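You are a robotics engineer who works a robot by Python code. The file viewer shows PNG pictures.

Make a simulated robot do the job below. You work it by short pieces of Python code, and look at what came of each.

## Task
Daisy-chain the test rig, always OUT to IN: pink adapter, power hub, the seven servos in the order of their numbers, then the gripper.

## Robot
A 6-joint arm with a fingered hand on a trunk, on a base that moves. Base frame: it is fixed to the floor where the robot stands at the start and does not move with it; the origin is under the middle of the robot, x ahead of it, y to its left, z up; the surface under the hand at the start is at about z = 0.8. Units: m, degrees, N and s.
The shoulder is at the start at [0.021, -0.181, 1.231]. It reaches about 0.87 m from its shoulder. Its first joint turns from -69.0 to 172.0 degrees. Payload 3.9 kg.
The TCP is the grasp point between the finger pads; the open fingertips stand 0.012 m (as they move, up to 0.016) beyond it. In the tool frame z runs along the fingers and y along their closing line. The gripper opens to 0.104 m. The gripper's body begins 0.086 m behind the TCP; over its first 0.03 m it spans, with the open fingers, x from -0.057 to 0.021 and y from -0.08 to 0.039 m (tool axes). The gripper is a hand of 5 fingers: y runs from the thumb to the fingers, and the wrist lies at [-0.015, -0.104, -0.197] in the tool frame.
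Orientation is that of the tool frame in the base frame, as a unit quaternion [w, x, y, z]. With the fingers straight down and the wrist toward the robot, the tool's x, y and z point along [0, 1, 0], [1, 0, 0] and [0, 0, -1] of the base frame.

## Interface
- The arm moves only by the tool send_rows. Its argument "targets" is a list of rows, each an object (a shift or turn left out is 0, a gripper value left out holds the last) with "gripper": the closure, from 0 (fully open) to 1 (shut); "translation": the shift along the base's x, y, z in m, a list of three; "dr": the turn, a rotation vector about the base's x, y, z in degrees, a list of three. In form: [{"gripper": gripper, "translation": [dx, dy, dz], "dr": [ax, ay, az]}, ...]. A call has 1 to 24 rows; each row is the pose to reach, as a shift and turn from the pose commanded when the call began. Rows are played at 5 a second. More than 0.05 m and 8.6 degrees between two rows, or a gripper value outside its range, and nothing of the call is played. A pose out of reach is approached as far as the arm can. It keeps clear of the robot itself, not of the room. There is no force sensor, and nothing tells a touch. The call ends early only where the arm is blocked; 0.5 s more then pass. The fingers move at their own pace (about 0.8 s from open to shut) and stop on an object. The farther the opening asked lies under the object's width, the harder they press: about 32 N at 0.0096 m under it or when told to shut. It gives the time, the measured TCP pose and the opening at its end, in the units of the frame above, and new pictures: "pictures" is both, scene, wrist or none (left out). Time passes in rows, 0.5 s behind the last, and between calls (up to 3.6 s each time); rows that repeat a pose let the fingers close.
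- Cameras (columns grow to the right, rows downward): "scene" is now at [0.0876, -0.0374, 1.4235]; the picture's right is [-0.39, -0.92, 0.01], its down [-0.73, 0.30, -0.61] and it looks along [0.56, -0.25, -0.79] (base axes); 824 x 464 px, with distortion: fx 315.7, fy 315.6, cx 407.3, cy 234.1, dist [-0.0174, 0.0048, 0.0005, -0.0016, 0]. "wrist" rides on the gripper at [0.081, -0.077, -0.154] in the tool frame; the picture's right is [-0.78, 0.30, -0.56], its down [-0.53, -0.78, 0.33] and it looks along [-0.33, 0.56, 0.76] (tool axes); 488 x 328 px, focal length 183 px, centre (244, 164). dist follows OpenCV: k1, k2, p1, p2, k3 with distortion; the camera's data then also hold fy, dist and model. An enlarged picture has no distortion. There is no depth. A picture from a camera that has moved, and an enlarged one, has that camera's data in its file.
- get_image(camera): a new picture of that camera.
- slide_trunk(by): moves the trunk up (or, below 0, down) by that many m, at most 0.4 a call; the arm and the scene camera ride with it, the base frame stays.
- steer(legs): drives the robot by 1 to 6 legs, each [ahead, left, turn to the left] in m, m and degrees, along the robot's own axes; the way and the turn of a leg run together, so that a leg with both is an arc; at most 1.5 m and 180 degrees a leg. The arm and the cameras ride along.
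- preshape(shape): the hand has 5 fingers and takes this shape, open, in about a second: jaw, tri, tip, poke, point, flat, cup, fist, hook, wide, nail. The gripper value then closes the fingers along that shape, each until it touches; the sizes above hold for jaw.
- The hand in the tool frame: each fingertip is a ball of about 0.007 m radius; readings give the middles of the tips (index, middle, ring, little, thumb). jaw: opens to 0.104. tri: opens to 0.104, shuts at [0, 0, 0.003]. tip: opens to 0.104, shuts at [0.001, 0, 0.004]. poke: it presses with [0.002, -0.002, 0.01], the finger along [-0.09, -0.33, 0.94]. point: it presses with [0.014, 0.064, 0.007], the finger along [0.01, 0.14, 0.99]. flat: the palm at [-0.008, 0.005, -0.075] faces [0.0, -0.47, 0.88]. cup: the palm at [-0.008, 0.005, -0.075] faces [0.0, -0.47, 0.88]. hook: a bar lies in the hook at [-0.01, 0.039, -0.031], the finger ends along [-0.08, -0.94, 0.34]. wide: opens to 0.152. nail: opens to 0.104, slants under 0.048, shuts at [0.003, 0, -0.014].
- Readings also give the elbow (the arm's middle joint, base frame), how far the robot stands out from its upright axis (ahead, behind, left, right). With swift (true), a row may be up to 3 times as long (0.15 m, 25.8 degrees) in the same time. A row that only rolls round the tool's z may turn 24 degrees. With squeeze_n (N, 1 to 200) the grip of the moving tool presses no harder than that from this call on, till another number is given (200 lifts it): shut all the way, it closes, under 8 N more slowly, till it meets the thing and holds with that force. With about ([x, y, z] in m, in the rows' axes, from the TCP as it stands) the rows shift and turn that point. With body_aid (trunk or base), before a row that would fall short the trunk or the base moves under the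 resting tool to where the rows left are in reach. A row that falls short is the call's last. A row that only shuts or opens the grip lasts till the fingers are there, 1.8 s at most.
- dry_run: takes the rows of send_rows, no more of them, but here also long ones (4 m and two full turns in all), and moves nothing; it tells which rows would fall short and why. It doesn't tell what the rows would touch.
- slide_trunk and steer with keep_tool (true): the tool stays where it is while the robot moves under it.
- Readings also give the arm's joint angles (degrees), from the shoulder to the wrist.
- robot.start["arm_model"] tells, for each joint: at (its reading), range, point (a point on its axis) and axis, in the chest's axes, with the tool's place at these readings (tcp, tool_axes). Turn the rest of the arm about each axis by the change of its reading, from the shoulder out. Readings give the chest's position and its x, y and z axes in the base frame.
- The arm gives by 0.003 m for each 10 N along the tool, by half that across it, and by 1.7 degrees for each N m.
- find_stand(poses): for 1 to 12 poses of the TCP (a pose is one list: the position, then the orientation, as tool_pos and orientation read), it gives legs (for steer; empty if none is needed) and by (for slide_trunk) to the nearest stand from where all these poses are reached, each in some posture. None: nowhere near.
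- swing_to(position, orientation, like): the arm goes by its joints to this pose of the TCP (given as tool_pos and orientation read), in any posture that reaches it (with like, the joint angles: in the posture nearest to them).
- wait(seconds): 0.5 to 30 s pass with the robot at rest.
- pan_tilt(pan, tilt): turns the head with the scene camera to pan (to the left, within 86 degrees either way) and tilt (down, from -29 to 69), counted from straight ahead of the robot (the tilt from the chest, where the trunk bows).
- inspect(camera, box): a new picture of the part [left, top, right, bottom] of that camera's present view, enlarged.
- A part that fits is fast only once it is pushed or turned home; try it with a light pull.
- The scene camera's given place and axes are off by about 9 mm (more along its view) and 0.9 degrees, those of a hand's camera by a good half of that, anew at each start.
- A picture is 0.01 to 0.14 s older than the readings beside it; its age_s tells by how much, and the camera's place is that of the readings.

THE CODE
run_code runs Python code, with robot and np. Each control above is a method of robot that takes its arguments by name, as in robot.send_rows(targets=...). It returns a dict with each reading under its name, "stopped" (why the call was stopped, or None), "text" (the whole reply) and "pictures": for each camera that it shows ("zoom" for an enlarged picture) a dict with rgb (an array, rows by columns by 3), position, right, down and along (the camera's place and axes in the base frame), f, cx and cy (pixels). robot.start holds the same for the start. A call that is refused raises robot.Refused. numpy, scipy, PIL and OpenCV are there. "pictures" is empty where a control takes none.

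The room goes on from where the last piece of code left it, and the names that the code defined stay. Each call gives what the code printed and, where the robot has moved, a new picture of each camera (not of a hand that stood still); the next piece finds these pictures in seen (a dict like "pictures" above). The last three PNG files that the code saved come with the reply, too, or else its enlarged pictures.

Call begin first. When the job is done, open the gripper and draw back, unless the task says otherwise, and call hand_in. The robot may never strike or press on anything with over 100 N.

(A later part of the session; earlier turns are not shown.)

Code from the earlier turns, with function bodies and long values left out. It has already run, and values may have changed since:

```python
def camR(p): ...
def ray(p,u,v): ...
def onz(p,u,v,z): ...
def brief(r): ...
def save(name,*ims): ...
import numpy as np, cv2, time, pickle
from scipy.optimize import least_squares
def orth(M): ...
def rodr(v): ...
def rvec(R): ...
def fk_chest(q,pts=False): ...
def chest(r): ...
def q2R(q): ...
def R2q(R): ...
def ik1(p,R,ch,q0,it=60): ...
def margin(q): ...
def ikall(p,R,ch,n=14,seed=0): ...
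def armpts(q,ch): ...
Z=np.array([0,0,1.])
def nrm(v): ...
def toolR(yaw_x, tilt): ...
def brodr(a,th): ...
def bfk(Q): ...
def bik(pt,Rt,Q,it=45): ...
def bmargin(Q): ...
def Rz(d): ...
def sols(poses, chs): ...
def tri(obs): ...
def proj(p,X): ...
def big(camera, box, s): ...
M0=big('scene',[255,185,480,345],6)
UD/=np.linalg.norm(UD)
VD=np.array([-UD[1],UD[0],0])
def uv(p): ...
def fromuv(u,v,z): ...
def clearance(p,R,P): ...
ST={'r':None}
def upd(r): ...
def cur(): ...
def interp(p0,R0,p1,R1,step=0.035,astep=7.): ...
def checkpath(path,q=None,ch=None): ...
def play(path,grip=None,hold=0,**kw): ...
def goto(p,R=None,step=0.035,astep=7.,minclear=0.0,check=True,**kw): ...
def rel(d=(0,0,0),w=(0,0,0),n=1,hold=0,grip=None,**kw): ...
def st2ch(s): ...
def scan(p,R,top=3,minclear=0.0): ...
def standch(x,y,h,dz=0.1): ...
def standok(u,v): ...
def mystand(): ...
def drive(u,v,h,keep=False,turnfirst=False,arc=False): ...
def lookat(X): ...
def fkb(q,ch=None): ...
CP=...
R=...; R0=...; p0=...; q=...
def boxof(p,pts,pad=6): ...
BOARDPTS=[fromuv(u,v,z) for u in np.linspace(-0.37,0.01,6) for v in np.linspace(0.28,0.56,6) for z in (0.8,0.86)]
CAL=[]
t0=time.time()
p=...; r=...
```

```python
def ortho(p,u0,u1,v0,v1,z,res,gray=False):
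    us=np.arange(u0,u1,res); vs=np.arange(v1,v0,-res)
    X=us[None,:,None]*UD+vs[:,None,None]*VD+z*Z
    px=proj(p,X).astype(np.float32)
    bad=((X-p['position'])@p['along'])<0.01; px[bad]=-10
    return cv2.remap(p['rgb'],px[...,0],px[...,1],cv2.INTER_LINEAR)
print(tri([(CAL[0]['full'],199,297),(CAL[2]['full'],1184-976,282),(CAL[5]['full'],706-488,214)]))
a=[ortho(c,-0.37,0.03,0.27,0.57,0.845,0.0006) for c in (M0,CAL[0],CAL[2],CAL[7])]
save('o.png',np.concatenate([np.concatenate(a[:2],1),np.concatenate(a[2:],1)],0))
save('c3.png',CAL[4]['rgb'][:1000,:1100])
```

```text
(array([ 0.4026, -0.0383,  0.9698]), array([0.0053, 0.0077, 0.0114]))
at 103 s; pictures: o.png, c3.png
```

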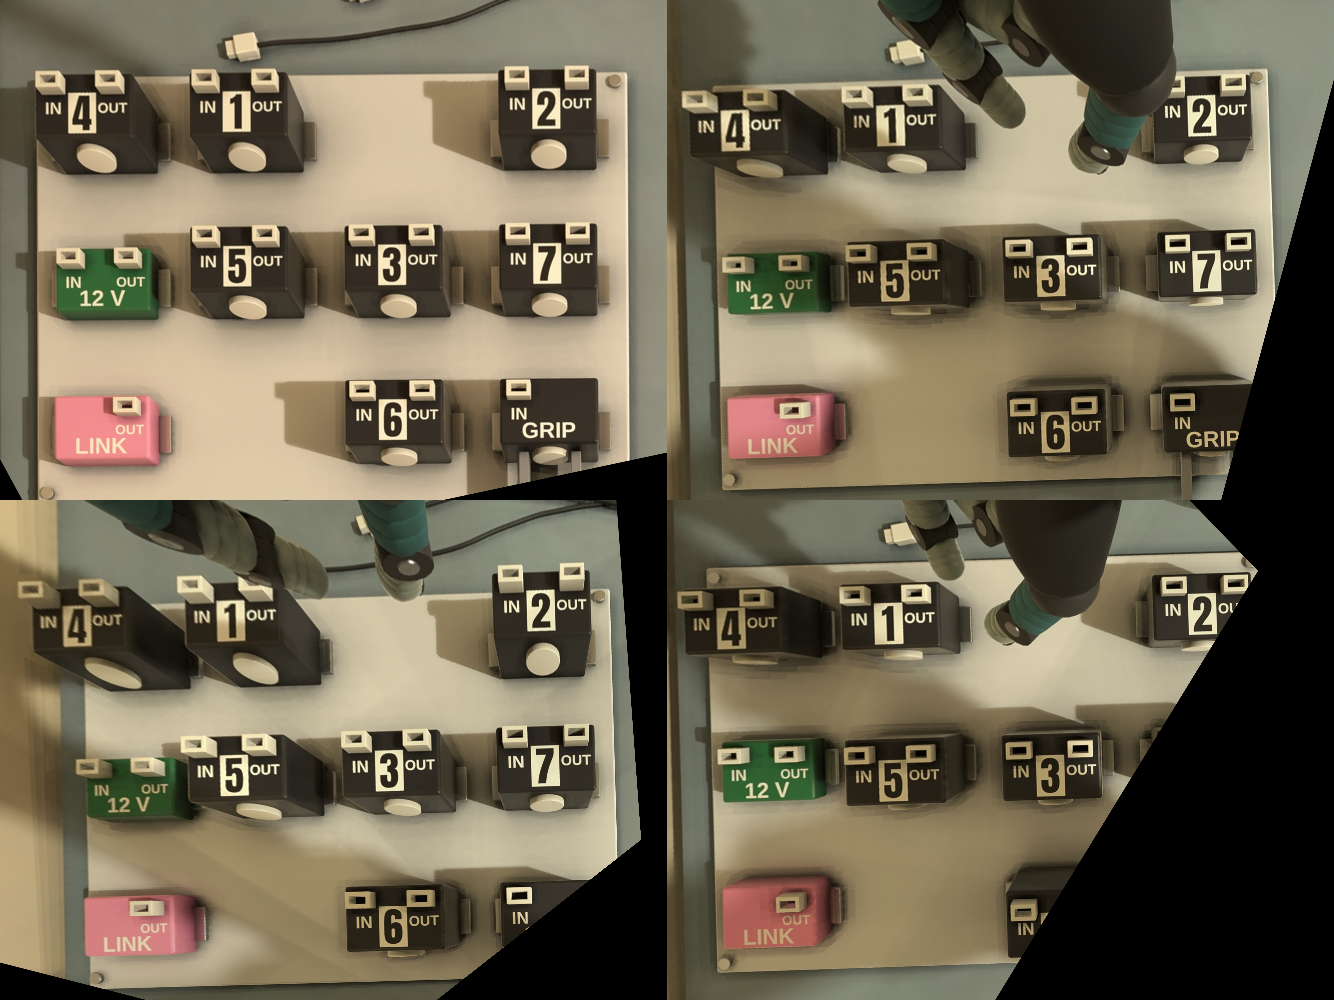

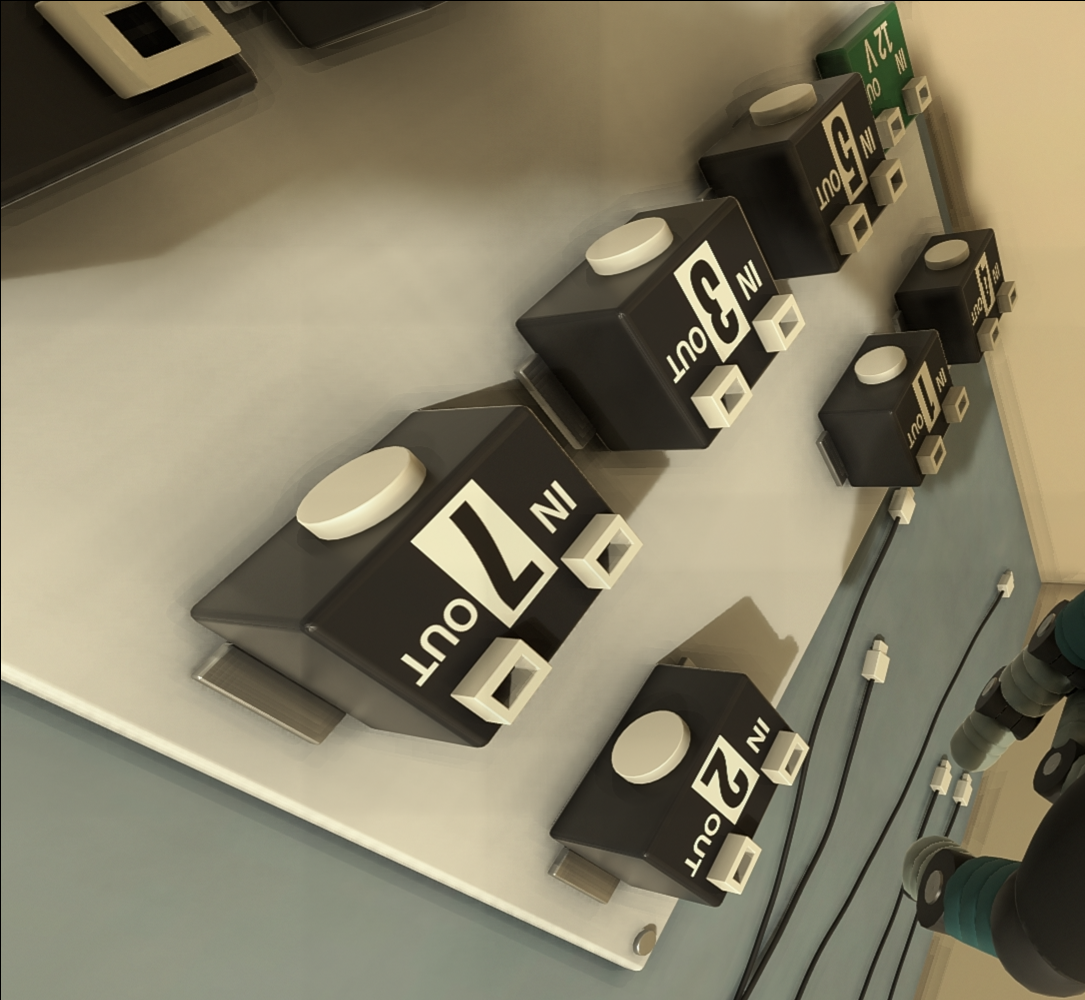

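```python
lib='''
def gray(im): return im.astype(np.float32)@np.array([0.15,0.6,0.25],np.float32)
def patch(p,X,hw,hh,res,ax=None):
    a,b=(UD,VD) if ax is None else ax
    nx,ny=int(round(hw/res)),int(round(hh/res))
    P=X+(np.arange(-nx,nx+1)*res)[None,:,None]*a+(np.arange(ny,-ny-1,-1)*res)[:,None,None]*b
    if ((P-p['position'])@p['along']).min()<0.015: return None
    px=proj(p,P).astype(np.float32)
    if 'g' not in p: p['g']=gray(p['rgb']); p['valid']=(p['rgb'].max(2)>0).astype(np.uint8)
    im=cv2.remap(p['g'],px[...,0],px[...,1],cv2.INTER_LINEAR,borderValue=0)
    ok=cv2.remap(p['valid'],px[...,0],px[...,1],cv2.INTER_NEAREST,borderValue=0)
    return im,ok
def match(p,L,search,res=0.0002,ax=None,thr=0.75):
    a,b=(UD,VD) if ax is None else ax
    o=patch(p,L['X'],L['hw']+search,L['hh']+search,res,ax)
    if o is None or o[1].mean()<0.2: return None
    T=L['T']
    # blur the template as this view would
    J=np.stack([proj(p,L['X']+a*res)-proj(p,L['X']),proj(p,L['X']-b*res)-proj(p,L['X'])],1)
    C=np.linalg.inv(J.T@J)*0.5; sg=np.sqrt(np.linalg.eigvalsh(C).max())
    if sg>7: return None
    im=cv2.GaussianBlur(o[0],(0,0),1.0); T=cv2.GaussianBlur(T,(0,0),np.sqrt(1+C[0,0]),sigmaY=np.sqrt(1+C[1,1]))
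    c=cv2.matchTemplate(im,T,cv2.TM_CCOEFF_NORMED); c[~np.isfinite(c)]=0
    _,mx,_,(x,y)=cv2.minMaxLoc(c)
    if mx<thr or x==0 or y==0 or x==c.shape[1]-1 or y==c.shape[0]-1: return None
    if o[1][y:y+T.shape[0],x:x+T.shape[1]].mean()<0.995: return None
    g=np.array([c[y,x+1]-c[y,x-1],c[y+1,x]-c[y-1,x]])/2
    hxy=(c[y+1,x+1]-c[y+1,x-1]-c[y-1,x+1]+c[y-1,x-1])/4
    H=np.array([[c[y,x+1]+c[y,x-1]-2*c[y,x],hxy],[hxy,c[y+1,x]+c[y-1,x]-2*c[y,x]]])
    d=np.clip(-np.linalg.solve(H-1e-9*np.eye(2),g),-1,1)
    du=(x+d[0]-(c.shape[1]-1)/2)*res; dv=-(y+d[1]-(c.shape[0]-1)/2)*res
    return proj(p,L['X']+du*a+dv*b),mx
def setcam(p,pos,R):
    q=dict(p); q.update(position=np.array(pos),right=R[:,0].copy(),down=R[:,1].copy(),along=R[:,2].copy()); return q
def movecam(p,x):
    R=orth(camR(p)); return setcam(p,np.array(p['position'])+R@x[:3],R@rodr(x[3:]))
'''
open('lib5.py','w').write(lib); exec(lib)
raw={'4':[(82,113),(53,111),(113,108)],'1':[(236,111),(208,108),(267,107)],'2':[(546,108),(518,106),(577,105)],'hub':[(102,298),(73,283),(126,285)],
'5':[(237,266),(208,262),(267,262)],'3':[(392,265),(363,261),(423,260)],'7':[(547,264),(519,260),(578,259)],'link':[(100,446),None,(129,430)],'6':[(393,420),(365,416),(423,415)],'g':[(548,430),(520,414),None]}
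LM={}
for d,l in raw.items():
    for k,xy in zip('NIO',l):
        if xy is None: continue
        X=fromuv(-0.37+0.0006*xy[0],0.57-0.0006*xy[1],0.845)
        X=onz(M0,*proj(M0,X),0.825 if d in('hub','link') else 0.848)
        hw,hh={'N':(0.0104,0.013),'I':(0.0066,0.0056),'O':(0.0094,0.005)}[k]
        if k=='N' and d in('hub','link','g'): hw,hh=0.017,0.0064
        LM[d+k]=dict(X=X,hw=hw,hh=hh); LM[d+k]['T']=patch(M0,X,hw,hh,0.0002)[0]
OBS=[]
for i,c in enumerate(CAL):
    s=''
    for n,L in LM.items():
        m=match(c,L,0.016,thr=0.7)
        if m is not None: OBS.append((i,n,m[0])); s+=f' {n}:{m[1]:.2f}'
    print(i,s)
```

```text
0  4N:0.96 4I:0.98 4O:0.98 1N:0.95 1I:0.97 1O:0.98 2N:0.98 2I:0.99 2O:0.97 hubN:0.95 hubI:0.97 hubO:0.97 5N:0.97 5I:0.98 5O:0.97 3N:0.96 3I:0.98 3O:0.98 7N:0.98 7I:0.99 7O:0.98 linkN:0.91 linkO:0.94 6N:0.97 6I:0.98 6O:0.97 gI:0.98
1  hubN:0.96 hubI:0.97 hubO:0.97 5N:0.97 5I:0.98 5O:0.97 3N:0.96 3I:0.99 3O:0.97 7N:0.98 7I:0.99 linkN:0.96 linkO:0.93 6N:0.96 6I:0.98 6O:0.97 gN:0.96 gI:0.98
2  4N:0.97 4I:0.97 4O:0.96 1N:0.92 1I:0.97 1O:0.98 2N:0.98 2I:0.98 2O:0.97 hubN:0.98 hubI:0.98 hubO:0.97 5N:0.98 5I:0.99 5O:0.98 3N:0.99 3I:0.99 3O:0.98 7N:0.98 7I:0.98 7O:0.98 linkN:0.98 linkO:0.98 6N:0.97 6I:0.98 6O:0.97
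3  4N:0.89 4I:0.97 4O:0.95 1N:0.96 1I:0.98 1O:0.96 2N:0.96 2I:0.97 hubI:0.98 hubO:0.96 5N:0.95 5I:0.98 5O:0.95 3N:0.95 3I:0.97 3O:0.96
4  4N:0.89 4I:0.95 4O:0.91 1N:0.94 1I:0.97 1O:0.94 2N:0.94 2I:0.98 2O:0.96 hubN:0.94 hubI:0.96 hubO:0.72 5N:0.93 5I:0.97 5O:0.91 3N:0.94 3I:0.98 3O:0.95 7N:0.96 7I:0.98 7O:0.96
5  4N:0.98 4I:0.98 4O:0.98 1N:0.96 1I:0.98 1O:0.97 2N:0.97 2I:0.99 2O:0.97 hubO:0.98 5N:0.97 5I:0.98 5O:0.96 3N:0.98 3I:0.98 3O:0.97 7N:0.98 7I:0.98 7O:0.97
6  4N:0.98 4I:0.98 4O:0.97 1N:0.95 1I:0.98 1O:0.96 2I:0.96 hubN:0.97 hubI:0.99 hubO:0.97 5N:0.96 5I:0.98 5O:0.97 3N:0.93 3I:0.98 3O:0.98 7N:0.98 7I:0.99 7O:0.97 linkO:0.96 6I:0.99
7  4N:0.98 4I:0.97 4O:0.96 1N:0.97 1I:0.99 1O:0.98 2N:0.98 2I:0.98 hubN:0.97 hubI:0.98 hubO:0.98 5N:0.94 5I:0.98 5O:0.96 3N:0.97 3I:0.98 3O:0.95 linkN:0.94 linkO:0.90
at 103 s; pictures: none, as the robot has not moved
```

```python
def BA(views,OBS,LM,fitf=False):
    names=list(LM); ni={n:i for i,n in enumerate(names)}; nv=len(views)
    X0=np.array([LM[n]['X'] for n in names])
    def cams(x):
        out=[]
        for i,v in enumerate(views):
            d=x[6+6*i:12+6*i]
            if v['cam']=='wrist':
                # reading noise acts about the TCP, mount error in camera axes
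                tp=np.array(v['read']['tool_pos']); dR=rodr(d[3:])
                c=setcam(v,tp+d[:3]+dR@(v['position']-tp),dR@orth(camR(v))); c=movecam(c,x[:6])
            else: c=movecam(v,d)
            out.append(c)
        return out
    def res(x):
        cs=cams(x); X=X0+x[6+6*nv:].reshape(-1,3); r=[]
        for i,c in enumerate(cs):
            o=[(ni[n],px) for j,n,px in OBS if j==i]
            r.append(((proj(c,X[[k for k,_ in o]])-np.array([px for _,px in o]))/0.3).ravel())
            s=[0.0006]*3+[0.003]*3 if c['cam']=='wrist' else [0.012]*3+[0.02]*3
            r.append(x[6+6*i:12+6*i]/s)
        r.append(x[:6]/([0.006]*3+[0.01]*3))
        return np.concatenate(r)
    s=least_squares(res,np.zeros(6+6*nv+3*len(names)),loss='soft_l1',f_scale=2.,x_scale=1e-3)
    cs=cams(s.x); X=X0+s.x[6+6*nv:].reshape(-1,3)
    e=np.array([proj(cs[j],X[ni[n]])-px for j,n,px in OBS])
    return s.x,cs,dict(zip(names,X)),e
views=CAL+[M0]
OBS2=OBS+[(8,n,proj(M0,L['X'])) for n,L in LM.items()]
x,cs,XX,e=BA(views,OBS2,LM); print('rms',np.sqrt((e**2).mean()),np.median(np.abs(e)))
for it in range(2):
    for n in LM:
        LM[n]['X']=XX[n]; 
        LM[n]['T']=patch(cs[8],XX[n],LM[n]['hw'],LM[n]['hh'],0.0002)[0]
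    OBS2=[]
    for i,c in enumerate(cs):
        for n,L in LM.items():
            m=match(c,L,0.002,thr=0.9)
            if m is not None: OBS2.append((i,n,m[0]))
    x,cs,XX,e=BA(views,OBS2,LM); print('rms',np.sqrt((e**2).mean()),np.median(np.abs(e)),len(OBS2))
print('mount',x[:3]*1000,np.degrees(x[3:6]))
for i in range(9): print(i,x[6+6*i:9+6*i]*1000,np.degrees(x[9+6*i:12+6*i]))
for n in LM: print(n,uv(XX[n])*1000)
```

```text
rms 0.06465427884244672 0.03601015920020245
rms 0.06068634090062773 0.03358465668611643 195
rms 0.06037854898615253 0.033310834568226255 195
mount [ 1.9319 -2.9534  3.3072] [-0.0872  0.4168  0.3606]
0 [ 0.3324 -1.4174  0.3253] [ 0.04   -0.0357 -0.0034]
1 [-0.4739 -0.9543 -0.4471] [ 0.08   -0.0049 -0.0598]
2 [-0.2307  0.2496 -0.9947] [0.0172 0.018  0.0295]
3 [0.5069 0.2643 0.0173] [-0.014  -0.0278 -0.0934]
4 [-0.6052  0.6916  0.2931] [ 0.0026 -0.1162  0.0321]
5 [-0.0344 -0.3766  1.1943] [ 0.0287  0.1054 -0.0467]
6 [0.0611 1.0811 0.4239] [-0.0361  0.018   0.0364]
7 [ 0.4249  0.1242 -0.8353] [0.0364 0.0273 0.032 ]
8 [ 2.5254  0.1055 -4.314 ] [ 0.0929 -0.9214 -0.5145]
4N [-332.5833  499.3139  844.0821]
4I [-350.2486  500.1604  844.1111]
4O [-313.7355  502.7508  844.0198]
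1N [-238.8878  501.8449  843.9425]
1I [-256.0265  503.6619  843.9517]
1O [-220.1444  504.5752  843.8782]
2N [-50.8049 506.2011 843.5728]
2I [-67.8117 507.1548 843.5748]
2O [-32.056  508.2119 843.5202]
hubN [-329.8472  398.4123  822.433 ]
hubI [-348.4051  407.8297  822.4023]
hubO [-314.8898  406.9474  822.3308]
5N [-236.5226  407.8336  844.2383]
5I [-254.1805  410.1238  844.2778]
5O [-218.4049  410.515   844.1905]
3N [-142.5598  409.706   844.0428]
3I [-160.1447  411.8874  844.124 ]
3O [-123.8247  413.0258  843.9926]
7N [-48.6637 411.581  843.8955]
7I [-65.6747 413.8728 843.9216]
7O [-29.9508 414.8967 843.8578]
linkN [-328.2609  304.4651  824.7113]
linkO [-310.1101  314.7849  824.7441]
6N [-140.2562  315.6245  844.4403]
6I [-157.1708  317.9022  844.5095]
6O [-122.1549  319.0446  844.3972]
gN [-46.4439 311.0628 844.2234]
gI [-63.4931 320.4764 844.2955]
at 103 s; pictures: none, as the robot has not moved
```

```python
MOUNT=x[:6].copy(); SCN=x[6+48:6+54].copy()
serv=[n for n in LM if n[0] in '1234567g']
Xs=np.array([XX[n] for n in serv]); c0=Xs.mean(0); nn=np.linalg.svd(Xs-c0)[2][2]; nn*=np.sign(nn[2]); print(nn,c0)
Rl=rodr(np.cross(nn,Z))
for n in LM: LM[n]['X']=c0+Rl@(XX[n]-c0)
CS=[setcam(c,c0+Rl@(c['position']-c0),Rl@camR(c)) for c in cs]
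th=np.radians(1.33); UD=rodr([0,0,th])@UD; VD=np.array([-UD[1],UD[0],0]); print(UD,np.degrees(np.arctan2(VD[1],VD[0])))
for n in LM: LM[n]['T']=patch(CS[8],LM[n]['X'],LM[n]['hw'],LM[n]['hh'],0.0002)[0]
for n in LM: print(n,np.round(uv(LM[n]['X'])*1000,1),end='; ')
u,v,z=uv(LM['6O']['X'])
ims=[ortho(CS[i],u-0.018,u+0.018,v,v+0.028,z+0.007,0.00008) for i in (5,1,0,6)]
u,v,z=uv(LM['7O']['X'])
ims+=[ortho(CS[i],u-0.018,u+0.018,v,v+0.028,z+0.007,0.00008) for i in (4,5)]
ims=[i[:348,:448] for i in ims]
save('o.png',np.concatenate([np.concatenate(ims[:3],1),np.concatenate(ims[3:],1)],0))
```

```text
[ 0.0033 -0.0025  1.    ] [0.4509 0.0673 0.844 ]
[-0.1853 -0.9827  0.    ] -10.676708309407468
4N [-320.9  506.9  844. ]; 4I [-338.5  508.2  844. ]; 4O [-302.   509.9  844. ]; 1N [-227.2  507.3  844.1]; 1I [-244.3  509.5  844.1]; 1O [-208.4  509.5  844.1]; 2N [-39.  507.2 844.1]; 2I [-56.  508.6 844. ]; 2O [-20.3 508.8 844.1]; hubN [-320.5  406.   822. ]; hubI [-338.8  415.9  822. ]; hubO [-305.3  414.2  822. ]; 5N [-227.   413.2  844. ]; 5I [-244.6  415.9  844. ]; 5O [-208.8  415.5  844. ]; 3N [-133.   412.9  844. ]; 3I [-150.5  415.5  844.1]; 3O [-114.2  415.8  844. ]; 7N [-39.1 412.6 844. ]; 7I [-56.1 415.3 844. ]; 7O [-20.3 415.5 844. ]; linkN [-321.1  312.1  823.9]; linkO [-302.7  322.   824.1]; 6N [-132.9  318.8  844.1]; 6I [-149.8  321.5  844.1]; 6O [-114.7  321.8  844.1]; gN [-39.2 312.1 844. ]; gI [-56.  321.9 844.1];
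at 103 s; pictures: o.png
```

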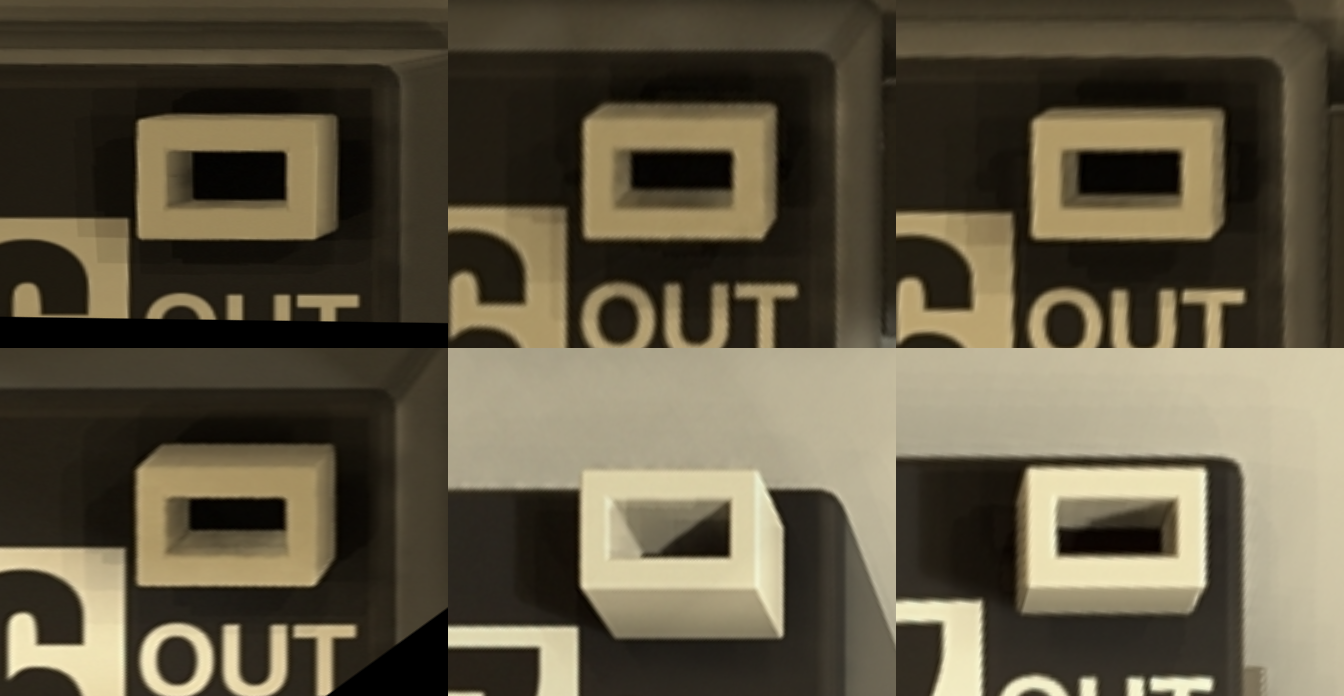

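```python
lib='''
from scipy.ndimage import map_coordinates
def boxedges(lo,hi):
    E=[]
    for ax in range(3):
        a,b=[k for k in range(3) if k!=ax]
        for sa in (0,1):
            for sb in (0,1):
                A=np.array(lo,float); A[a]=(lo,hi)[sa][a]; A[b]=(lo,hi)[sb][b]; B=A.copy(); B[ax]=hi[ax]; E.append((A,B))
    return E
def hidden(P,cam,boxes,eps=0.00012):
    h=np.zeros(len(P),bool); d=cam-P; d=np.where(np.abs(d)<1e-9,1e-9,d)
    for lo,hi in boxes:
        t1=(np.array(lo)+eps-P)/d; t2=(np.array(hi)-eps-P)/d
        tn=np.minimum(t1,t2).max(1); tf=np.maximum(t1,t2).min(1)
        h|=(tn<tf)&(tf>0)
    return h
def samples(E,ns=7):
    t=np.linspace(0.15,0.85,ns)
    P=np.concatenate([A+(B-A)*t[:,None] for A,B in E]); D=np.concatenate([np.tile(nrm(B-A),(ns,1)) for A,B in E])
    return P,D
def findedges(p,P,D,rng,gmin=2.5):
    if 'g' not in p: p['g']=gray(p['rgb']); p['valid']=(p['rgb'].max(2)>0).astype(np.uint8)
    a=proj(p,P); t=proj(p,P+D*1e-4)-a; t/=np.linalg.norm(t,axis=1)[:,None]+1e-12; n=np.c_[-t[:,1],t[:,0]]
    s=np.arange(-rng-2,rng+2.01,0.5)
    prof=0
    for k in (-1.5,0,1.5):
        Q=a[:,None]+n[:,None]*s[None,:,None]+t[:,None]*k
        prof=prof+map_coordinates(p['g'],[Q[...,1],Q[...,0]],order=1,mode='nearest')/3
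    from scipy.ndimage import gaussian_filter1d
    g=np.abs(gaussian_filter1d(prof,1.4,axis=1,order=1))*2
    pk=(g[:,1:-1]>=g[:,:-2])&(g[:,1:-1]>g[:,2:])&(g[:,1:-1]>gmin)&(np.abs(s[1:-1])<=rng)
    sc=np.where(pk,np.sqrt(g[:,1:-1])*np.exp(-0.5*(s[1:-1]/(0.6*rng))**2),0)
    j=sc.argmax(1)+1; i=np.arange(len(P)); ok=sc.max(1)>0
    den=g[i,j-1]-2*g[i,j]+g[i,j+1]; off=s[j]+0.5*np.clip(0.5*(g[i,j-1]-g[i,j+1])/np.where(np.abs(den)<1e-9,-1e-9,den),-1,1)
    H,W=p['g'].shape; ok&=(a[:,0]>4)&(a[:,0]<W-4)&(a[:,1]>4)&(a[:,1]<H-4)&(((P-p['position'])@p['along'])>0.01)
    return a+n*off[:,None],n,ok,g[i,j]
def edgefit(model,x0,views,rngs=(0.001,0.0006,0.0004,0.0003),prior=None,occl=None,ns=7):
    # model(x,i)->(edges,boxes,pos,R) for view i
    x=np.array(x0,float)
    for rg in rngs:
        data=[]
        for i,p in enumerate(views):
            E,Bx,pos,R=model(x,i); P,D=samples(E,ns); vis=~hidden(P,R.T@(p['position']-pos),Bx)
            Pw=pos+P@R.T
            if occl is not None: vis&=~occl(i,Pw)
            dist=abs((pos-p['position'])@p['along'])
            q,n,ok,g=findedges(p,Pw,D@R.T,max(1.5,rg*p['f']/dist)); k=np.where(vis&ok)[0]
            data.append((k,q[k],n[k],np.clip(g[k]/15,0.3,1),vis.sum()))
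        def res(x):
            r=[]
            for i,(p,(k,q,n,w,nv)) in enumerate(zip(views,data)):
                E,Bx,pos,R=model(x,i); P,D=samples(E,ns)
                r.append(((proj(p,pos+P[k]@R.T)-q)*n).sum(1)*w/0.4)
            if prior is not None: r.append(prior(x))
            return np.concatenate(r)
        s=least_squares(res,x,loss='cauchy',f_scale=max(1.2,rg/0.0004),x_scale='jac',max_nfev=20); x=s.x
    n=sum(len(d[0]) for d in data); r=s.fun[:n]
    try: sd=np.sqrt(np.diag(np.linalg.inv(s.jac.T@s.jac)))
    except Exception: sd=None
    return x,dict(n=n,vis=int(sum(d[4] for d in data)),inl=int((np.abs(r)<1.5).sum()),med=round(float(np.median(np.abs(r))*0.4),2) if n else None,sd=sd)
def crop(p,X,half,out=400):
    c=proj(p,X); hp=half*p['f']/((X-p['position'])@p['along']); k=out/2/hp
    M=np.array([[k,0,out/2-k*c[0]],[0,k,out/2-k*c[1]]])
    q={a:b for a,b in p.items() if a not in('g','valid')}
    q.update(rgb=cv2.warpAffine(p['rgb'],M,(out,out),flags=cv2.INTER_CUBIC),f=p['f']*k,cx=k*p['cx']+M[0,2],cy=k*p['cy']+M[1,2]); return q
def drawmodel(q,m,col=(255,0,0),im=None):
    E,Bx,pos,R=m; im=q['rgb'].copy() if im is None else im
    t=np.linspace(0,1,16)
    P=np.concatenate([A+(B-A)*t[:,None] for A,B in E]); vis=~hidden(P,R.T@(q['position']-pos),Bx)
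    for a in proj(q,pos+P[vis]@R.T):
        if np.abs(a).max()<1e4: cv2.circle(im,(int(a[0]*16),int(a[1]*16)),12,col,-1,cv2.LINE_AA,4)
    return im
def sockmodel(X,d):
    ow,oh,iw,ih,h=d
    lo,hi=[-ow/2,-oh/2,-h],[ow/2,oh/2,0]
    c=[np.array([sx*iw/2,sy*ih/2,0]) for sx,sy in [(-1,-1),(1,-1),(1,1),(-1,1)]]
    return boxedges(lo,hi)+[(c[i],c[(i+1)%4]) for i in range(4)],[(lo,hi)],X,np.stack([UD,VD,Z],1)
'''
open('lib6.py','w').write(lib); exec(lib)
col={'4':0,'1':1,'2':3,'hub':0,'5':1,'3':2,'7':3,'link':0,'6':2,'g':3}; row={'4':2,'1':2,'2':2,'hub':1,'5':1,'3':1,'7':1,'link':0,'6':0,'g':0}
SOCK={}
SD=[0.0142,0.0094,0.0097,0.0047,0.007]
for d in col:
    for k in 'IO':
        if d+k not in LM: continue
        u=-0.3207+0.094*col[d]+(0.018 if k=='O' else -0.018); v=0.3355+0.094*row[d]; z=uv(LM[d+k]['X'])[2]+0.007
        if d=='hub': v=uv(LM['hubO']['X'])[1]+0.0137
        vs=[c for i,c in enumerate(CS[:8]) if any(j==i and n==d+k for j,n,_ in OBS2)]
        x,info=edgefit(lambda x,i:sockmodel(fromuv(*x[:3]),x[3:]),[u,v,z]+SD,vs,rngs=(0.0015,0.001,0.0006,0.0004),prior=lambda x:(x[3:]-SD)/0.0003)
        SOCK[d+k]=x; print(d+k,np.round(x*1000,2),{a:b for a,b in info.items() if a!='sd'})
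ims=[]
for n,i in [('linkO',7),('hubI',7),('hubO',7),('4I',7),('7O',4),('gI',1)]:
    x=SOCK[n]; q=crop(CS[i],fromuv(*x[:3]),0.016); ims.append(drawmodel(q,sockmodel(fromuv(*x[:3]),x[3:])))
save('o.png',np.concatenate([np.concatenate(ims[:3],1),np.concatenate(ims[3:],1)],0))
```

```text
4I [-338.53  523.44  850.75   14.33    9.58    9.6     4.67    6.76] {'n': 619, 'vis': 637, 'inl': 597, 'med': 0.1}
4O [-302.62  523.44  850.72   14.3     9.57    9.65    4.66    6.79] {'n': 622, 'vis': 637, 'inl': 605, 'med': 0.12}
1I [-244.56  523.36  850.73   14.27    9.57    9.55    4.66    6.75] {'n': 630, 'vis': 637, 'inl': 605, 'med': 0.15}
1O [-208.61  523.33  850.75   14.22    9.6     9.59    4.63    6.8 ] {'n': 624, 'vis': 637, 'inl': 593, 'med': 0.16}
2I [-56.55 523.23 850.71  14.35   9.64   9.64   4.6    6.58] {'n': 633, 'vis': 737, 'inl': 550, 'med': 0.16}
2O [-20.59 523.13 850.77  14.28   9.6    9.7    4.59   6.6 ] {'n': 347, 'vis': 364, 'inl': 302, 'med': 0.15}
hubI [-338.39  428.24  828.85   14.46    7.11    9.43    7.2     6.64] {'n': 568, 'vis': 639, 'inl': 521, 'med': 0.14}
hubO [-302.45  428.21  828.9    14.39    7.1     9.61    7.17    6.67] {'n': 560, 'vis': 639, 'inl': 523, 'med': 0.14}
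5I [-244.68  429.48  850.64   14.36    9.62    9.57    4.65    6.71] {'n': 717, 'vis': 730, 'inl': 660, 'med': 0.13}
5O [-208.7   429.44  850.65   14.4     9.59    9.55    4.65    6.68] {'n': 702, 'vis': 730, 'inl': 643, 'med': 0.17}
3I [-150.69  429.39  850.58   14.32    9.54    9.57    4.65    6.64] {'n': 687, 'vis': 730, 'inl': 616, 'med': 0.22}
3O [-114.66  429.35  850.65   14.3     9.54    9.59    4.63    6.63] {'n': 725, 'vis': 730, 'inl': 632, 'med': 0.21}
7I [-56.64 429.34 850.64  14.41   9.57   9.57   4.63   6.56] {'n': 552, 'vis': 554, 'inl': 481, 'med': 0.18}
7O [-20.67 429.29 850.71  14.25   9.53   9.69   4.62   6.65] {'n': 447, 'vis': 456, 'inl': 385, 'med': 0.19}
linkO [-302.67  335.57  830.67   14.24    9.5     9.52    4.75    6.65] {'n': 448, 'vis': 456, 'inl': 420, 'med': 0.14}
6I [-150.64  335.5   850.91   14.3     9.59    9.61    4.7     6.83] {'n': 353, 'vis': 365, 'inl': 326, 'med': 0.17}
6O [-114.75  335.47  850.87   14.34    9.62    9.62    4.64    6.93] {'n': 256, 'vis': 274, 'inl': 240, 'med': 0.17}
gI [-56.81 335.48 851.26  14.44   9.54   9.61   4.66   7.47] {'n': 184, 'vis': 184, 'inl': 156, 'med': 0.15}
at 103 s; pictures: o.png
```

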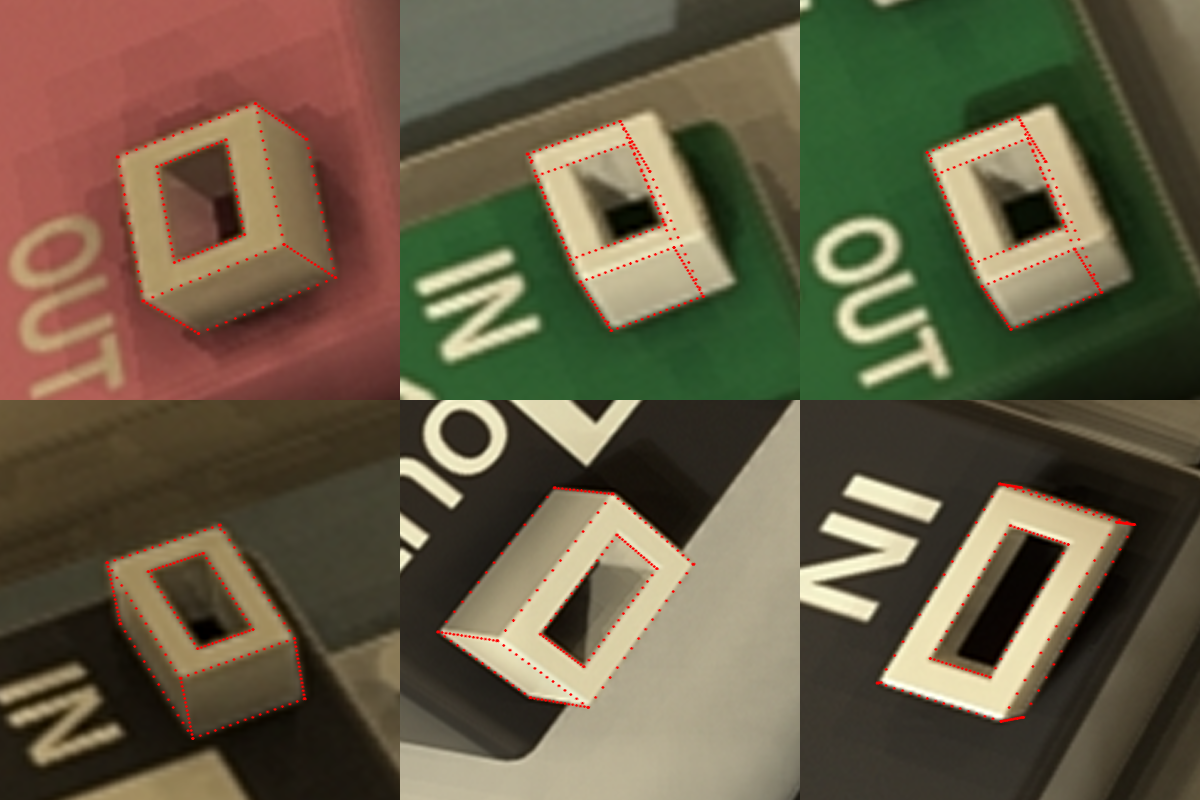

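```python
good=[n for n in SOCK if not n.startswith('hub')]
def gridpos(n): d=n[:-1]; return np.array([0.094*col[d]+(0.018 if n[-1]=='O' else -0.018),0.094*row[d]])
f=lambda y:np.concatenate([(rodr([0,0,y[2]])[:2,:2]@gridpos(n)+y[:2]-SOCK[n][:2]) for n in good])
s=least_squares(f,[-0.32,0.335,0]); print(s.x,np.abs(s.fun).max())
SX={n:fromuv(*(rodr([0,0,s.x[2]])[:2,:2]@gridpos(n)+s.x[:2]),{'hub':0.82878,'link':0.83078}.get(n[:-1],0.85078)) for n in SOCK}
UD=rodr([0,0,s.x[2]])@UD; VD=np.array([-UD[1],UD[0],0]); SD=[0.01435,0.0096,0.0096,0.00465,0.00675]
VH=np.degrees(np.arctan2(VD[1],VD[0])); print(VH)
lib='''
def nominal(p):
    if p['cam']=='wrist': return movecam(p,MOUNT)
    return movecam(p,SCN)
def localize(p,verbose=True,search=None):
    c=nominal(p); c0=c; wr=p['cam']=='wrist'; info=None
    for srch,thr in [(search or (0.005 if wr else 0.012),0.8),(0.0012,0.88)]:
        ob=[]
        for n,L in LM.items():
            m=match(c,L,srch,thr=thr)
            if m is not None: ob.append((L['X'],m[0],n))
        if len(ob)<2:
            if verbose: print('localize: too few',len(ob))
            c0['loc']=None; return c0
        X=np.array([o[0] for o in ob]); px=np.array([o[1] for o in ob]); sg=np.array([0.0012]*3+[0.003]*3) if wr else np.array([0.004]*3+[0.006]*3)
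        s=least_squares(lambda x:np.r_[((proj(movecam(c0,x),X)-px)/0.15).ravel(),x/sg],np.zeros(6),loss='soft_l1',x_scale=1e-3)
        s=least_squares(lambda x:np.r_[((proj(movecam(c0,x),X)-px)/0.15).ravel(),x/sg*0.5],s.x,loss='cauchy',f_scale=2.,x_scale=1e-3)
        c=movecam(c,np.zeros(6)); k=movecam(c0,s.x); c.update({a:k[a] for a in('position','right','down','along')})
    e=np.linalg.norm(proj(c,X)-px,axis=1); c['loc']=dict(n=len(ob),med=round(float(np.median(e)),2),mx=round(float(e.max()),2),d=np.round(uv(c['position']-c0['position'])*1000,1),rot=round(float(np.degrees(np.linalg.norm(s.x[3:]))),2))
    if verbose: print('loc',p['cam'],c['loc'])
    return c
def toolfrom(c):
    # true tool pose from a localized wrist camera
    R=orth(camR(c))@WC[1].T; return np.array(c['position'])-R@WC[0],R
def snap(camera):
    p=robot.get_image(camera=camera)['pictures'][camera]; p['cam']=camera; return p
def shot(camera,X=None,s=4,pad=25,pts=None):
    p=nominal(snap(camera)); p.pop('dist',None)
    b=boxof(p,pts if pts is not None else [X],pad)
    return big(camera,b,s)
'''
open('lib7.py','w').write(lib); exec(lib)
ps=[];Rs=[]
for c in CAL:
    n=nominal(c); p,R=np.array(c['read']['tool_pos']),q2R(c['read']['orientation']); ps.append(R.T@(n['position']-p)); Rs.append(R.T@camR(n))
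print(np.std(ps,0)); WC=(np.mean(ps,0),orth(np.mean(Rs,0))); print(WC)
PL0={}
for n,px in dict(e1=(650,227),d1=(847,187)).items(): PL0[n]=onz(CS[8],*px,0.805); print(n,uv(PL0[n]))
p0,R0=cur()
for p,yaw,tilt in [(PL0['d1']+0.05*Z,85,-45),(PL0['d1']+0.05*Z,120,0),(PL0['d1']+0.05*Z+0.05*UD,100,20)]:
    print(checkpath(interp(p0,R0,p,toolR(yaw,tilt))))
```

```text
[-0.3207  0.3355 -0.0007] 0.00016390794710435808
-10.715408464875306
[0.0011 0.0007 0.0007]
(array([ 0.0804, -0.072 , -0.1536]), array([[-0.7769, -0.5293, -0.3409],
       [ 0.287 , -0.7797,  0.5565],
       [-0.5604,  0.3346,  0.7577]]))
e1 [-0.2357  0.5764  0.805 ]
d1 [-0.158   0.6152  0.805 ]
{'ok': False, 'at': 5, 'n': 6, 'q': array([ 49.,  22.,   0.,  18.,  56., -19.,  12.]), 'e': np.float64(0.0031725416629744814)}
{'ok': False, 'at': 3, 'n': 5, 'q': array([ 60.,  18.,   0.,   9.,  21., -34.,  -8.]), 'e': np.float64(0.005108504216146399)}
{'ok': False, 'at': 7, 'n': 8, 'q': array([ 60.,  13.,   0.,   2., -42., -37.,  49.]), 'e': np.float64(0.15510171750907914)}
at 103 s; pictures: none, as the robot has not moved
```

```python
ps=[];Rs=[]
for c in CAL:
    w=dict(c['full'],cam='wrist'); n=nominal(w); p,R=np.array(c['read']['tool_pos']),q2R(c['read']['orientation']); ps.append(R.T@(n['position']-p)); Rs.append(R.T@camR(n))
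print(np.std(ps,0)); WC=(np.mean(ps,0),orth(np.mean(Rs,0))); print(WC[0])
lib='''
GRID=[(u,v,h,dz) for u in np.arange(-0.04,0.33,0.04) for v in np.arange(-0.04,-0.29,-0.04) if standok(u,v) for h in range(-30,106,10) for dz in (-0.08,0.0,0.1)]
FSEED={'n':np.array([[10,35,0,80,30,-50,10],[0,50,0,80,100,-60,-30],[0,30,0,80,-20,-60,90]],float),'p':np.array([[0,45,0,70,-80,50,50],[20,15,0,70,130,80,-40]],float)}
def plan(poses,fam='n',top=4,grid=None,minclear=-0.004,near=0.0,show=True):
    grid=GRID if grid is None else grid
    chs=[st2ch(s) for s in grid]; cp=np.array([c[0] for c in chs]); cR=np.array([c[1] for c in chs])
    res=[]
    for seed in FSEED[fam]:
        idx=np.arange(len(grid)); Q=np.tile(seed,(len(grid),1)); M=np.full(len(grid),999.); QS=[];PS=[]
        for p,R in poses:
            pt=np.einsum('nji,nj->ni',cR[idx],p-cp[idx]); Rt=cR[idx].transpose(0,2,1)@R
            Q,e,P=bik(pt,Rt,Q,35)
            sg=-1 if fam=='n' else 1
            m=np.minimum(np.minimum(bmargin(Q),sg*Q[:,5]*1.5),Q[:,3]-15); M=np.minimum(M,m); k=(e<1e-3)&(M>3)
            QS=[a[k] for a in QS]+[Q[k]]; PS=[a[k] for a in PS]+[P[k]]; idx=idx[k]; Q=Q[k]; M=M[k]
            if len(idx)==0: break
        for j,i in enumerate(idx): res.append((M[j],i,[a[j] for a in QS],[a[j] for a in PS]))
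    u0,v0,h0=mystand(); dz0=(ST['r']['chest position'][2]-1.231)/1.01
    cost=lambda x:-min(x[0],40)+near*(abs(grid[x[1]][0]-u0)*100+abs(grid[x[1]][1]-v0)*100+abs(grid[x[1]][2]-h0)/3+abs(grid[x[1]][3]-dz0)*100)-x[0]*0.05
    res.sort(key=cost); out=[]; seen_=set()
    for m,i,qs,Ps in res:
        if i in seen_: continue
        cl=min(clearance(p,R,cp[i]+P@cR[i].T) for (p,R),P in zip(poses,Ps))
        if cl[0]<minclear: continue
        seen_.add(i); out.append((int(m),tuple(round(float(a),2) for a in grid[i]),[np.round(q).astype(int).tolist() for q in qs],cl))
        if len(out)>=top: break
    if show:
        print('feasible',len({r_[1] for r_ in res}))
        for o in out: print('  ',o)
    return out
'''
open('lib8.py','w').write(lib); exec(lib); print(len(GRID))
t0=time.time()
IA1=toolR(VH+180,45); IA2=toolR(VH+180,-45)
print('d1 A1'); plan([(PL0['d1'],toolR(85,-45))],top=2,minclear=-0.03)
print('e1 A1 + hubI'); plan([(PL0['e1'],toolR(85,-45)),(SX['hubI']+0.01*Z,IA1)],top=2,minclear=-0.03)
print('e1 A1 + linkO'); plan([(PL0['e1'],toolR(85,-45)),(SX['linkO']+0.01*Z,IA1)],top=2,minclear=-0.03)
for fam in 'np':
    print('e2 A2',fam); plan([(fromuv(0.158,0.64,0.807),toolR(85,45))],fam,top=2,minclear=-0.03)
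    print('e2 A1',fam); plan([(fromuv(0.158,0.64,0.807),toolR(-95,-45))],fam,top=2,minclear=-0.03)
    print('link A2',fam); plan([(SX['linkO']+0.01*Z,IA2)],fam,top=2,minclear=-0.03)
print(time.time()-t0)
```

```text
[0.0011 0.0007 0.0007]
[ 0.0804 -0.072  -0.1536]
1470
d1 A1
feasible 277
   (61, (0.12, -0.12, 50.0, -0.08), [[20, 39, 0, 79, 31, -42, 67]], (0.006, 'heel-rig'))
   (59, (0.2, -0.08, 60.0, -0.08), [[12, 43, 0, 84, 20, -41, 86]], (0.006, 'heel-rig'))
e1 A1 + hubI
feasible 212
   (46, (0.24, -0.12, 80.0, -0.08), [[-4, 60, 0, 74, 16, -31, 119], [31, 27, 0, 78, -10, -62, -16]], (-0.015, 'thumb-rig'))
   (46, (0.28, -0.12, 80.0, -0.08), [[12, 52, 0, 67, 18, -35, 102], [40, 23, 0, 65, -14, -57, -18]], (-0.015, 'thumb-rig'))
e1 A1 + linkO
feasible 153
   (41, (0.24, -0.16, 80.0, -0.08), [[4, 59, 0, 64, 26, -28, 103], [23, 24, 0, 92, -14, -70, -14]], (-0.015, 'thumb-rig'))
   (41, (0.32, -0.12, 90.0, -0.08), [[-4, 63, 0, 62, 19, -27, 122], [26, 28, 0, 83, -15, -70, -7]], (-0.015, 'thumb-rig'))
e2 A2 n
feasible 352
   (46, (0.0, -0.04, 50.0, 0.1), [[-13, 38, 0, 69, -17, -69, 52]], (-0.023, 'cam-rig'))
   (45, (0.0, -0.04, 40.0, 0.1), [[3, 29, 0, 61, -30, -64, 42]], (-0.023, 'cam-rig'))
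e2 A1 n
feasible 8
   (11, (0.08, -0.04, 80.0, -0.08), [[-55, 86, 0, 50, 119, -101, -135]], (0.02, 'palm-table'))
   (10, (0.0, -0.04, 70.0, -0.08), [[-43, 84, 0, 55, 105, -104, -134]], (0.02, 'palm-table'))
link A2 n
feasible 233
   (57, (0.12, -0.04, 80.0, 0.1), [[2, 44, 0, 73, 101, -55, -20]], (0.002, 'palm-rig'))
   (56, (0.16, -0.04, 80.0, 0.0), [[3, 54, 0, 87, 100, -54, -2]], (0.002, 'palm-rig'))
e2 A2 p
feasible 110
   (25, (0.28, -0.08, 100.0, 0.1), [[-40, 63, 0, 43, -138, 63, -113]], (-0.023, 'cam-rig'))
   (21, (0.2, -0.04, 40.0, 0.1), [[31, 20, 0, 49, 141, 73, -150]], (-0.023, 'cam-rig'))
e2 A1 p
feasible 3
   (7, (0.04, -0.04, 80.0, -0.08), [[-48, 76, 0, 22, -78, 107, 18]], (0.02, 'palm-table'))
   (7, (0.0, -0.04, 80.0, -0.08), [[-56, 75, 0, 22, -72, 103, 14]], (0.02, 'palm-table'))
link A2 p
feasible 201
   (41, (0.08, -0.04, 90.0, 0.1), [[-24, 49, 0, 62, -39, 47, 124]], (0.002, 'palm-rig'))
   (41, (0.0, -0.04, 80.0, 0.1), [[-25, 48, 0, 69, -48, 50, 126]], (0.002, 'palm-rig'))
19.902266025543213
at 103 s; pictures: none, as the robot has not moved
```

```python
r=goto(fromuv(-0.08,0.50,0.96),toolR(110,-20)); brief(r)
r=upd(robot.slide_trunk(by=-0.15,keep_tool=True)); brief(r); print(r['chest position'],r['chest axes'],r['trunk travel left (down, up)'],r['stands out'])
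r=drive(0.16,-0.08,60,keep=True,arc=True); brief(r); print(mystand(),r['stands out'])
print(chest(r),standch(*r['robot x, y, heading'],-0.05))
r=lookat(fromuv(-0.15,0.52,0.82))
p0,R0=cur()
for p,yaw,tilt in [(PL0['d1']+0.05*Z,85,-45),(PL0['d1']+0.06*Z,120,0),(PL0['d1']+0.07*Z+0.05*UD,100,20)]:
    print(checkpath(interp(p0,R0,p,toolR(yaw,tilt))))
```

```text
t 104.6 pos [0.5055, -0.0147, 0.9622] q [-0.141, 0.563, 0.808, 0.101] w 0.0211 J [13.5, 32.2, 0.0, 95.5, 29.5, -66.6, 35.6] stopped None
t 107.5 pos [0.5056, -0.0148, 0.9627] q [-0.14, 0.564, 0.808, 0.1] w 0.0211 J [25.0, 46.9, 0.0, 112.1, 41.9, -85.0, 48.1] stopped None
[-0.1517, -0.1312, 1.1791] [[0.6929, 0.7165, -0.0806], [-0.7186, 0.6954, 0.0036], [0.0586, 0.0554, 0.9967]] [-0.285, 0.172] [0.574, 0.315, 0.297, 0.502]
t 109.2 pos [0.5055, -0.0152, 0.9619] q [-0.141, 0.563, 0.808, 0.1] w 0.0211 J [11.5, 64.9, 0.0, 117.3, 49.3, -71.6, 62.2] stopped None
(0.151, -0.108, 49.9) [0.542, 0.313, 0.296, 0.563]
(array([-0.1415, -0.1368,  1.1794]), array([[ 0.6434, -0.7636,  0.0548],
       [ 0.7613,  0.6457,  0.0586],
       [-0.0801,  0.004 ,  0.9968]])) (array([-0.1391, -0.1425,  1.1805]), array([[ 0.643 , -0.765 ,  0.0367],
       [ 0.7635,  0.6441,  0.0482],
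       [-0.0605, -0.003 ,  0.9982]]))
{'ok': True, 'n': 6, 'q': array([ 26.,  35.,   0.,  80.,  27., -47.,  66.]), 'margin': np.float64(32.0), 'clear': (0.038, 'thumb-rig'), 'jump': np.float64(7.8)}
{'ok': True, 'n': 5, 'q': array([ 47.,  27.,   0.,  66.,  16., -73.,   8.]), 'margin': np.float64(31.4), 'clear': (0.06, 'thumb-rig'), 'jump': np.float64(15.9)}
{'ok': True, 'n': 6, 'q': array([ 47.,  20.,   0.,  64., -18., -82.,  21.]), 'margin': np.float64(21.0), 'clear': (0.059, 'thumb-rig'), 'jump': np.float64(15.2)}
at 110 s; pictures: scene, wrist
```

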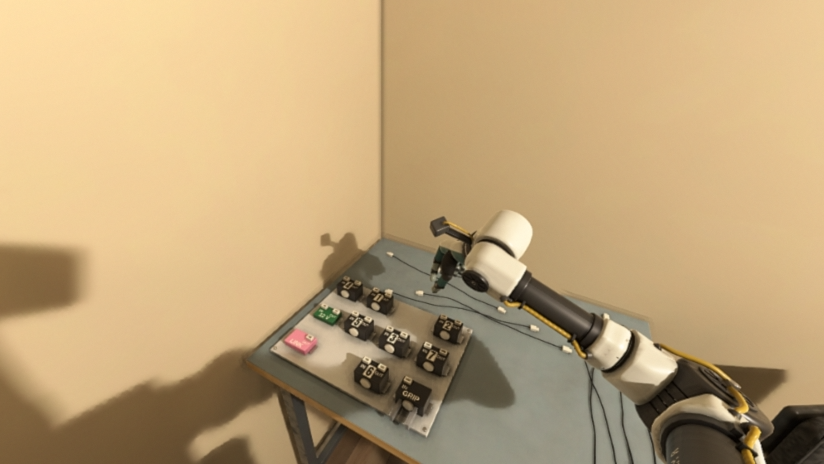

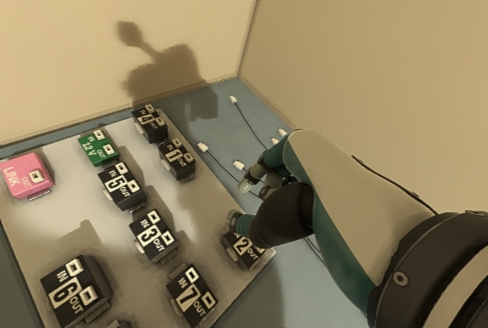

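```python
PV=[]
for p,yaw,tilt in [(PL0['d1']+0.06*Z+0.05*UD,100,15),(PL0['d1']+0.05*Z+0.02*VD,125,-10),(PL0['d1']+0.04*Z+0.01*UD,85,-45)]:
    r=goto(p,toolR(yaw,tilt),hold=2); brief(r)
    m=localize(shot('wrist',pts=[SX['1I'],SX['4I'],SX['5I']-0.03*VD,SX['1O']-0.03*VD,SX['4I']-0.03*VD,PL0['d1'],SX['3O']],s=3,pad=10))
    zz=[]
    for n in ('d1','e1'):
        z=shot('wrist',PL0[n],s=6,pad=5); z.update({a:m[a] for a in('position','right','down','along')}); zz.append(z)
    PV.append(zz)
save('o.png',np.concatenate([np.concatenate([z[k]['rgb'] for z in PV],1) for k in (0,1)],0))
```

```text
t 112.2 pos [0.6255, -0.0082, 0.8648] q [0.099, 0.637, 0.76, -0.084] w 0.0211 J [45.4, 21.4, 0.0, 66.6, -12.6, -81.8, 23.1] stopped None
localize: too few 0
t 114.8 pos [0.6535, 0.0391, 0.8547] q [-0.077, 0.462, 0.883, 0.041] w 0.0211 J [51.6, 31.1, 0.0, 55.1, 31.8, -68.5, -0.2] stopped None
loc wrist {'n': 6, 'med': 0.06, 'mx': 0.12, 'd': array([-0.2, -0.4,  0.7]), 'rot': 0.09}
t 116.9 pos [0.6305, 0.0315, 0.8458] q [-0.259, 0.681, 0.625, 0.281] w 0.0211 J [23.1, 36.6, 0.0, 81.2, 28.2, -46.2, 67.1] stopped None
loc wrist {'n': 6, 'med': 0.04, 'mx': 0.24, 'd': array([-1.1, -1.2, -0. ]), 'rot': 0.11}
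at 117 s; pictures: scene, wrist, o.png
```

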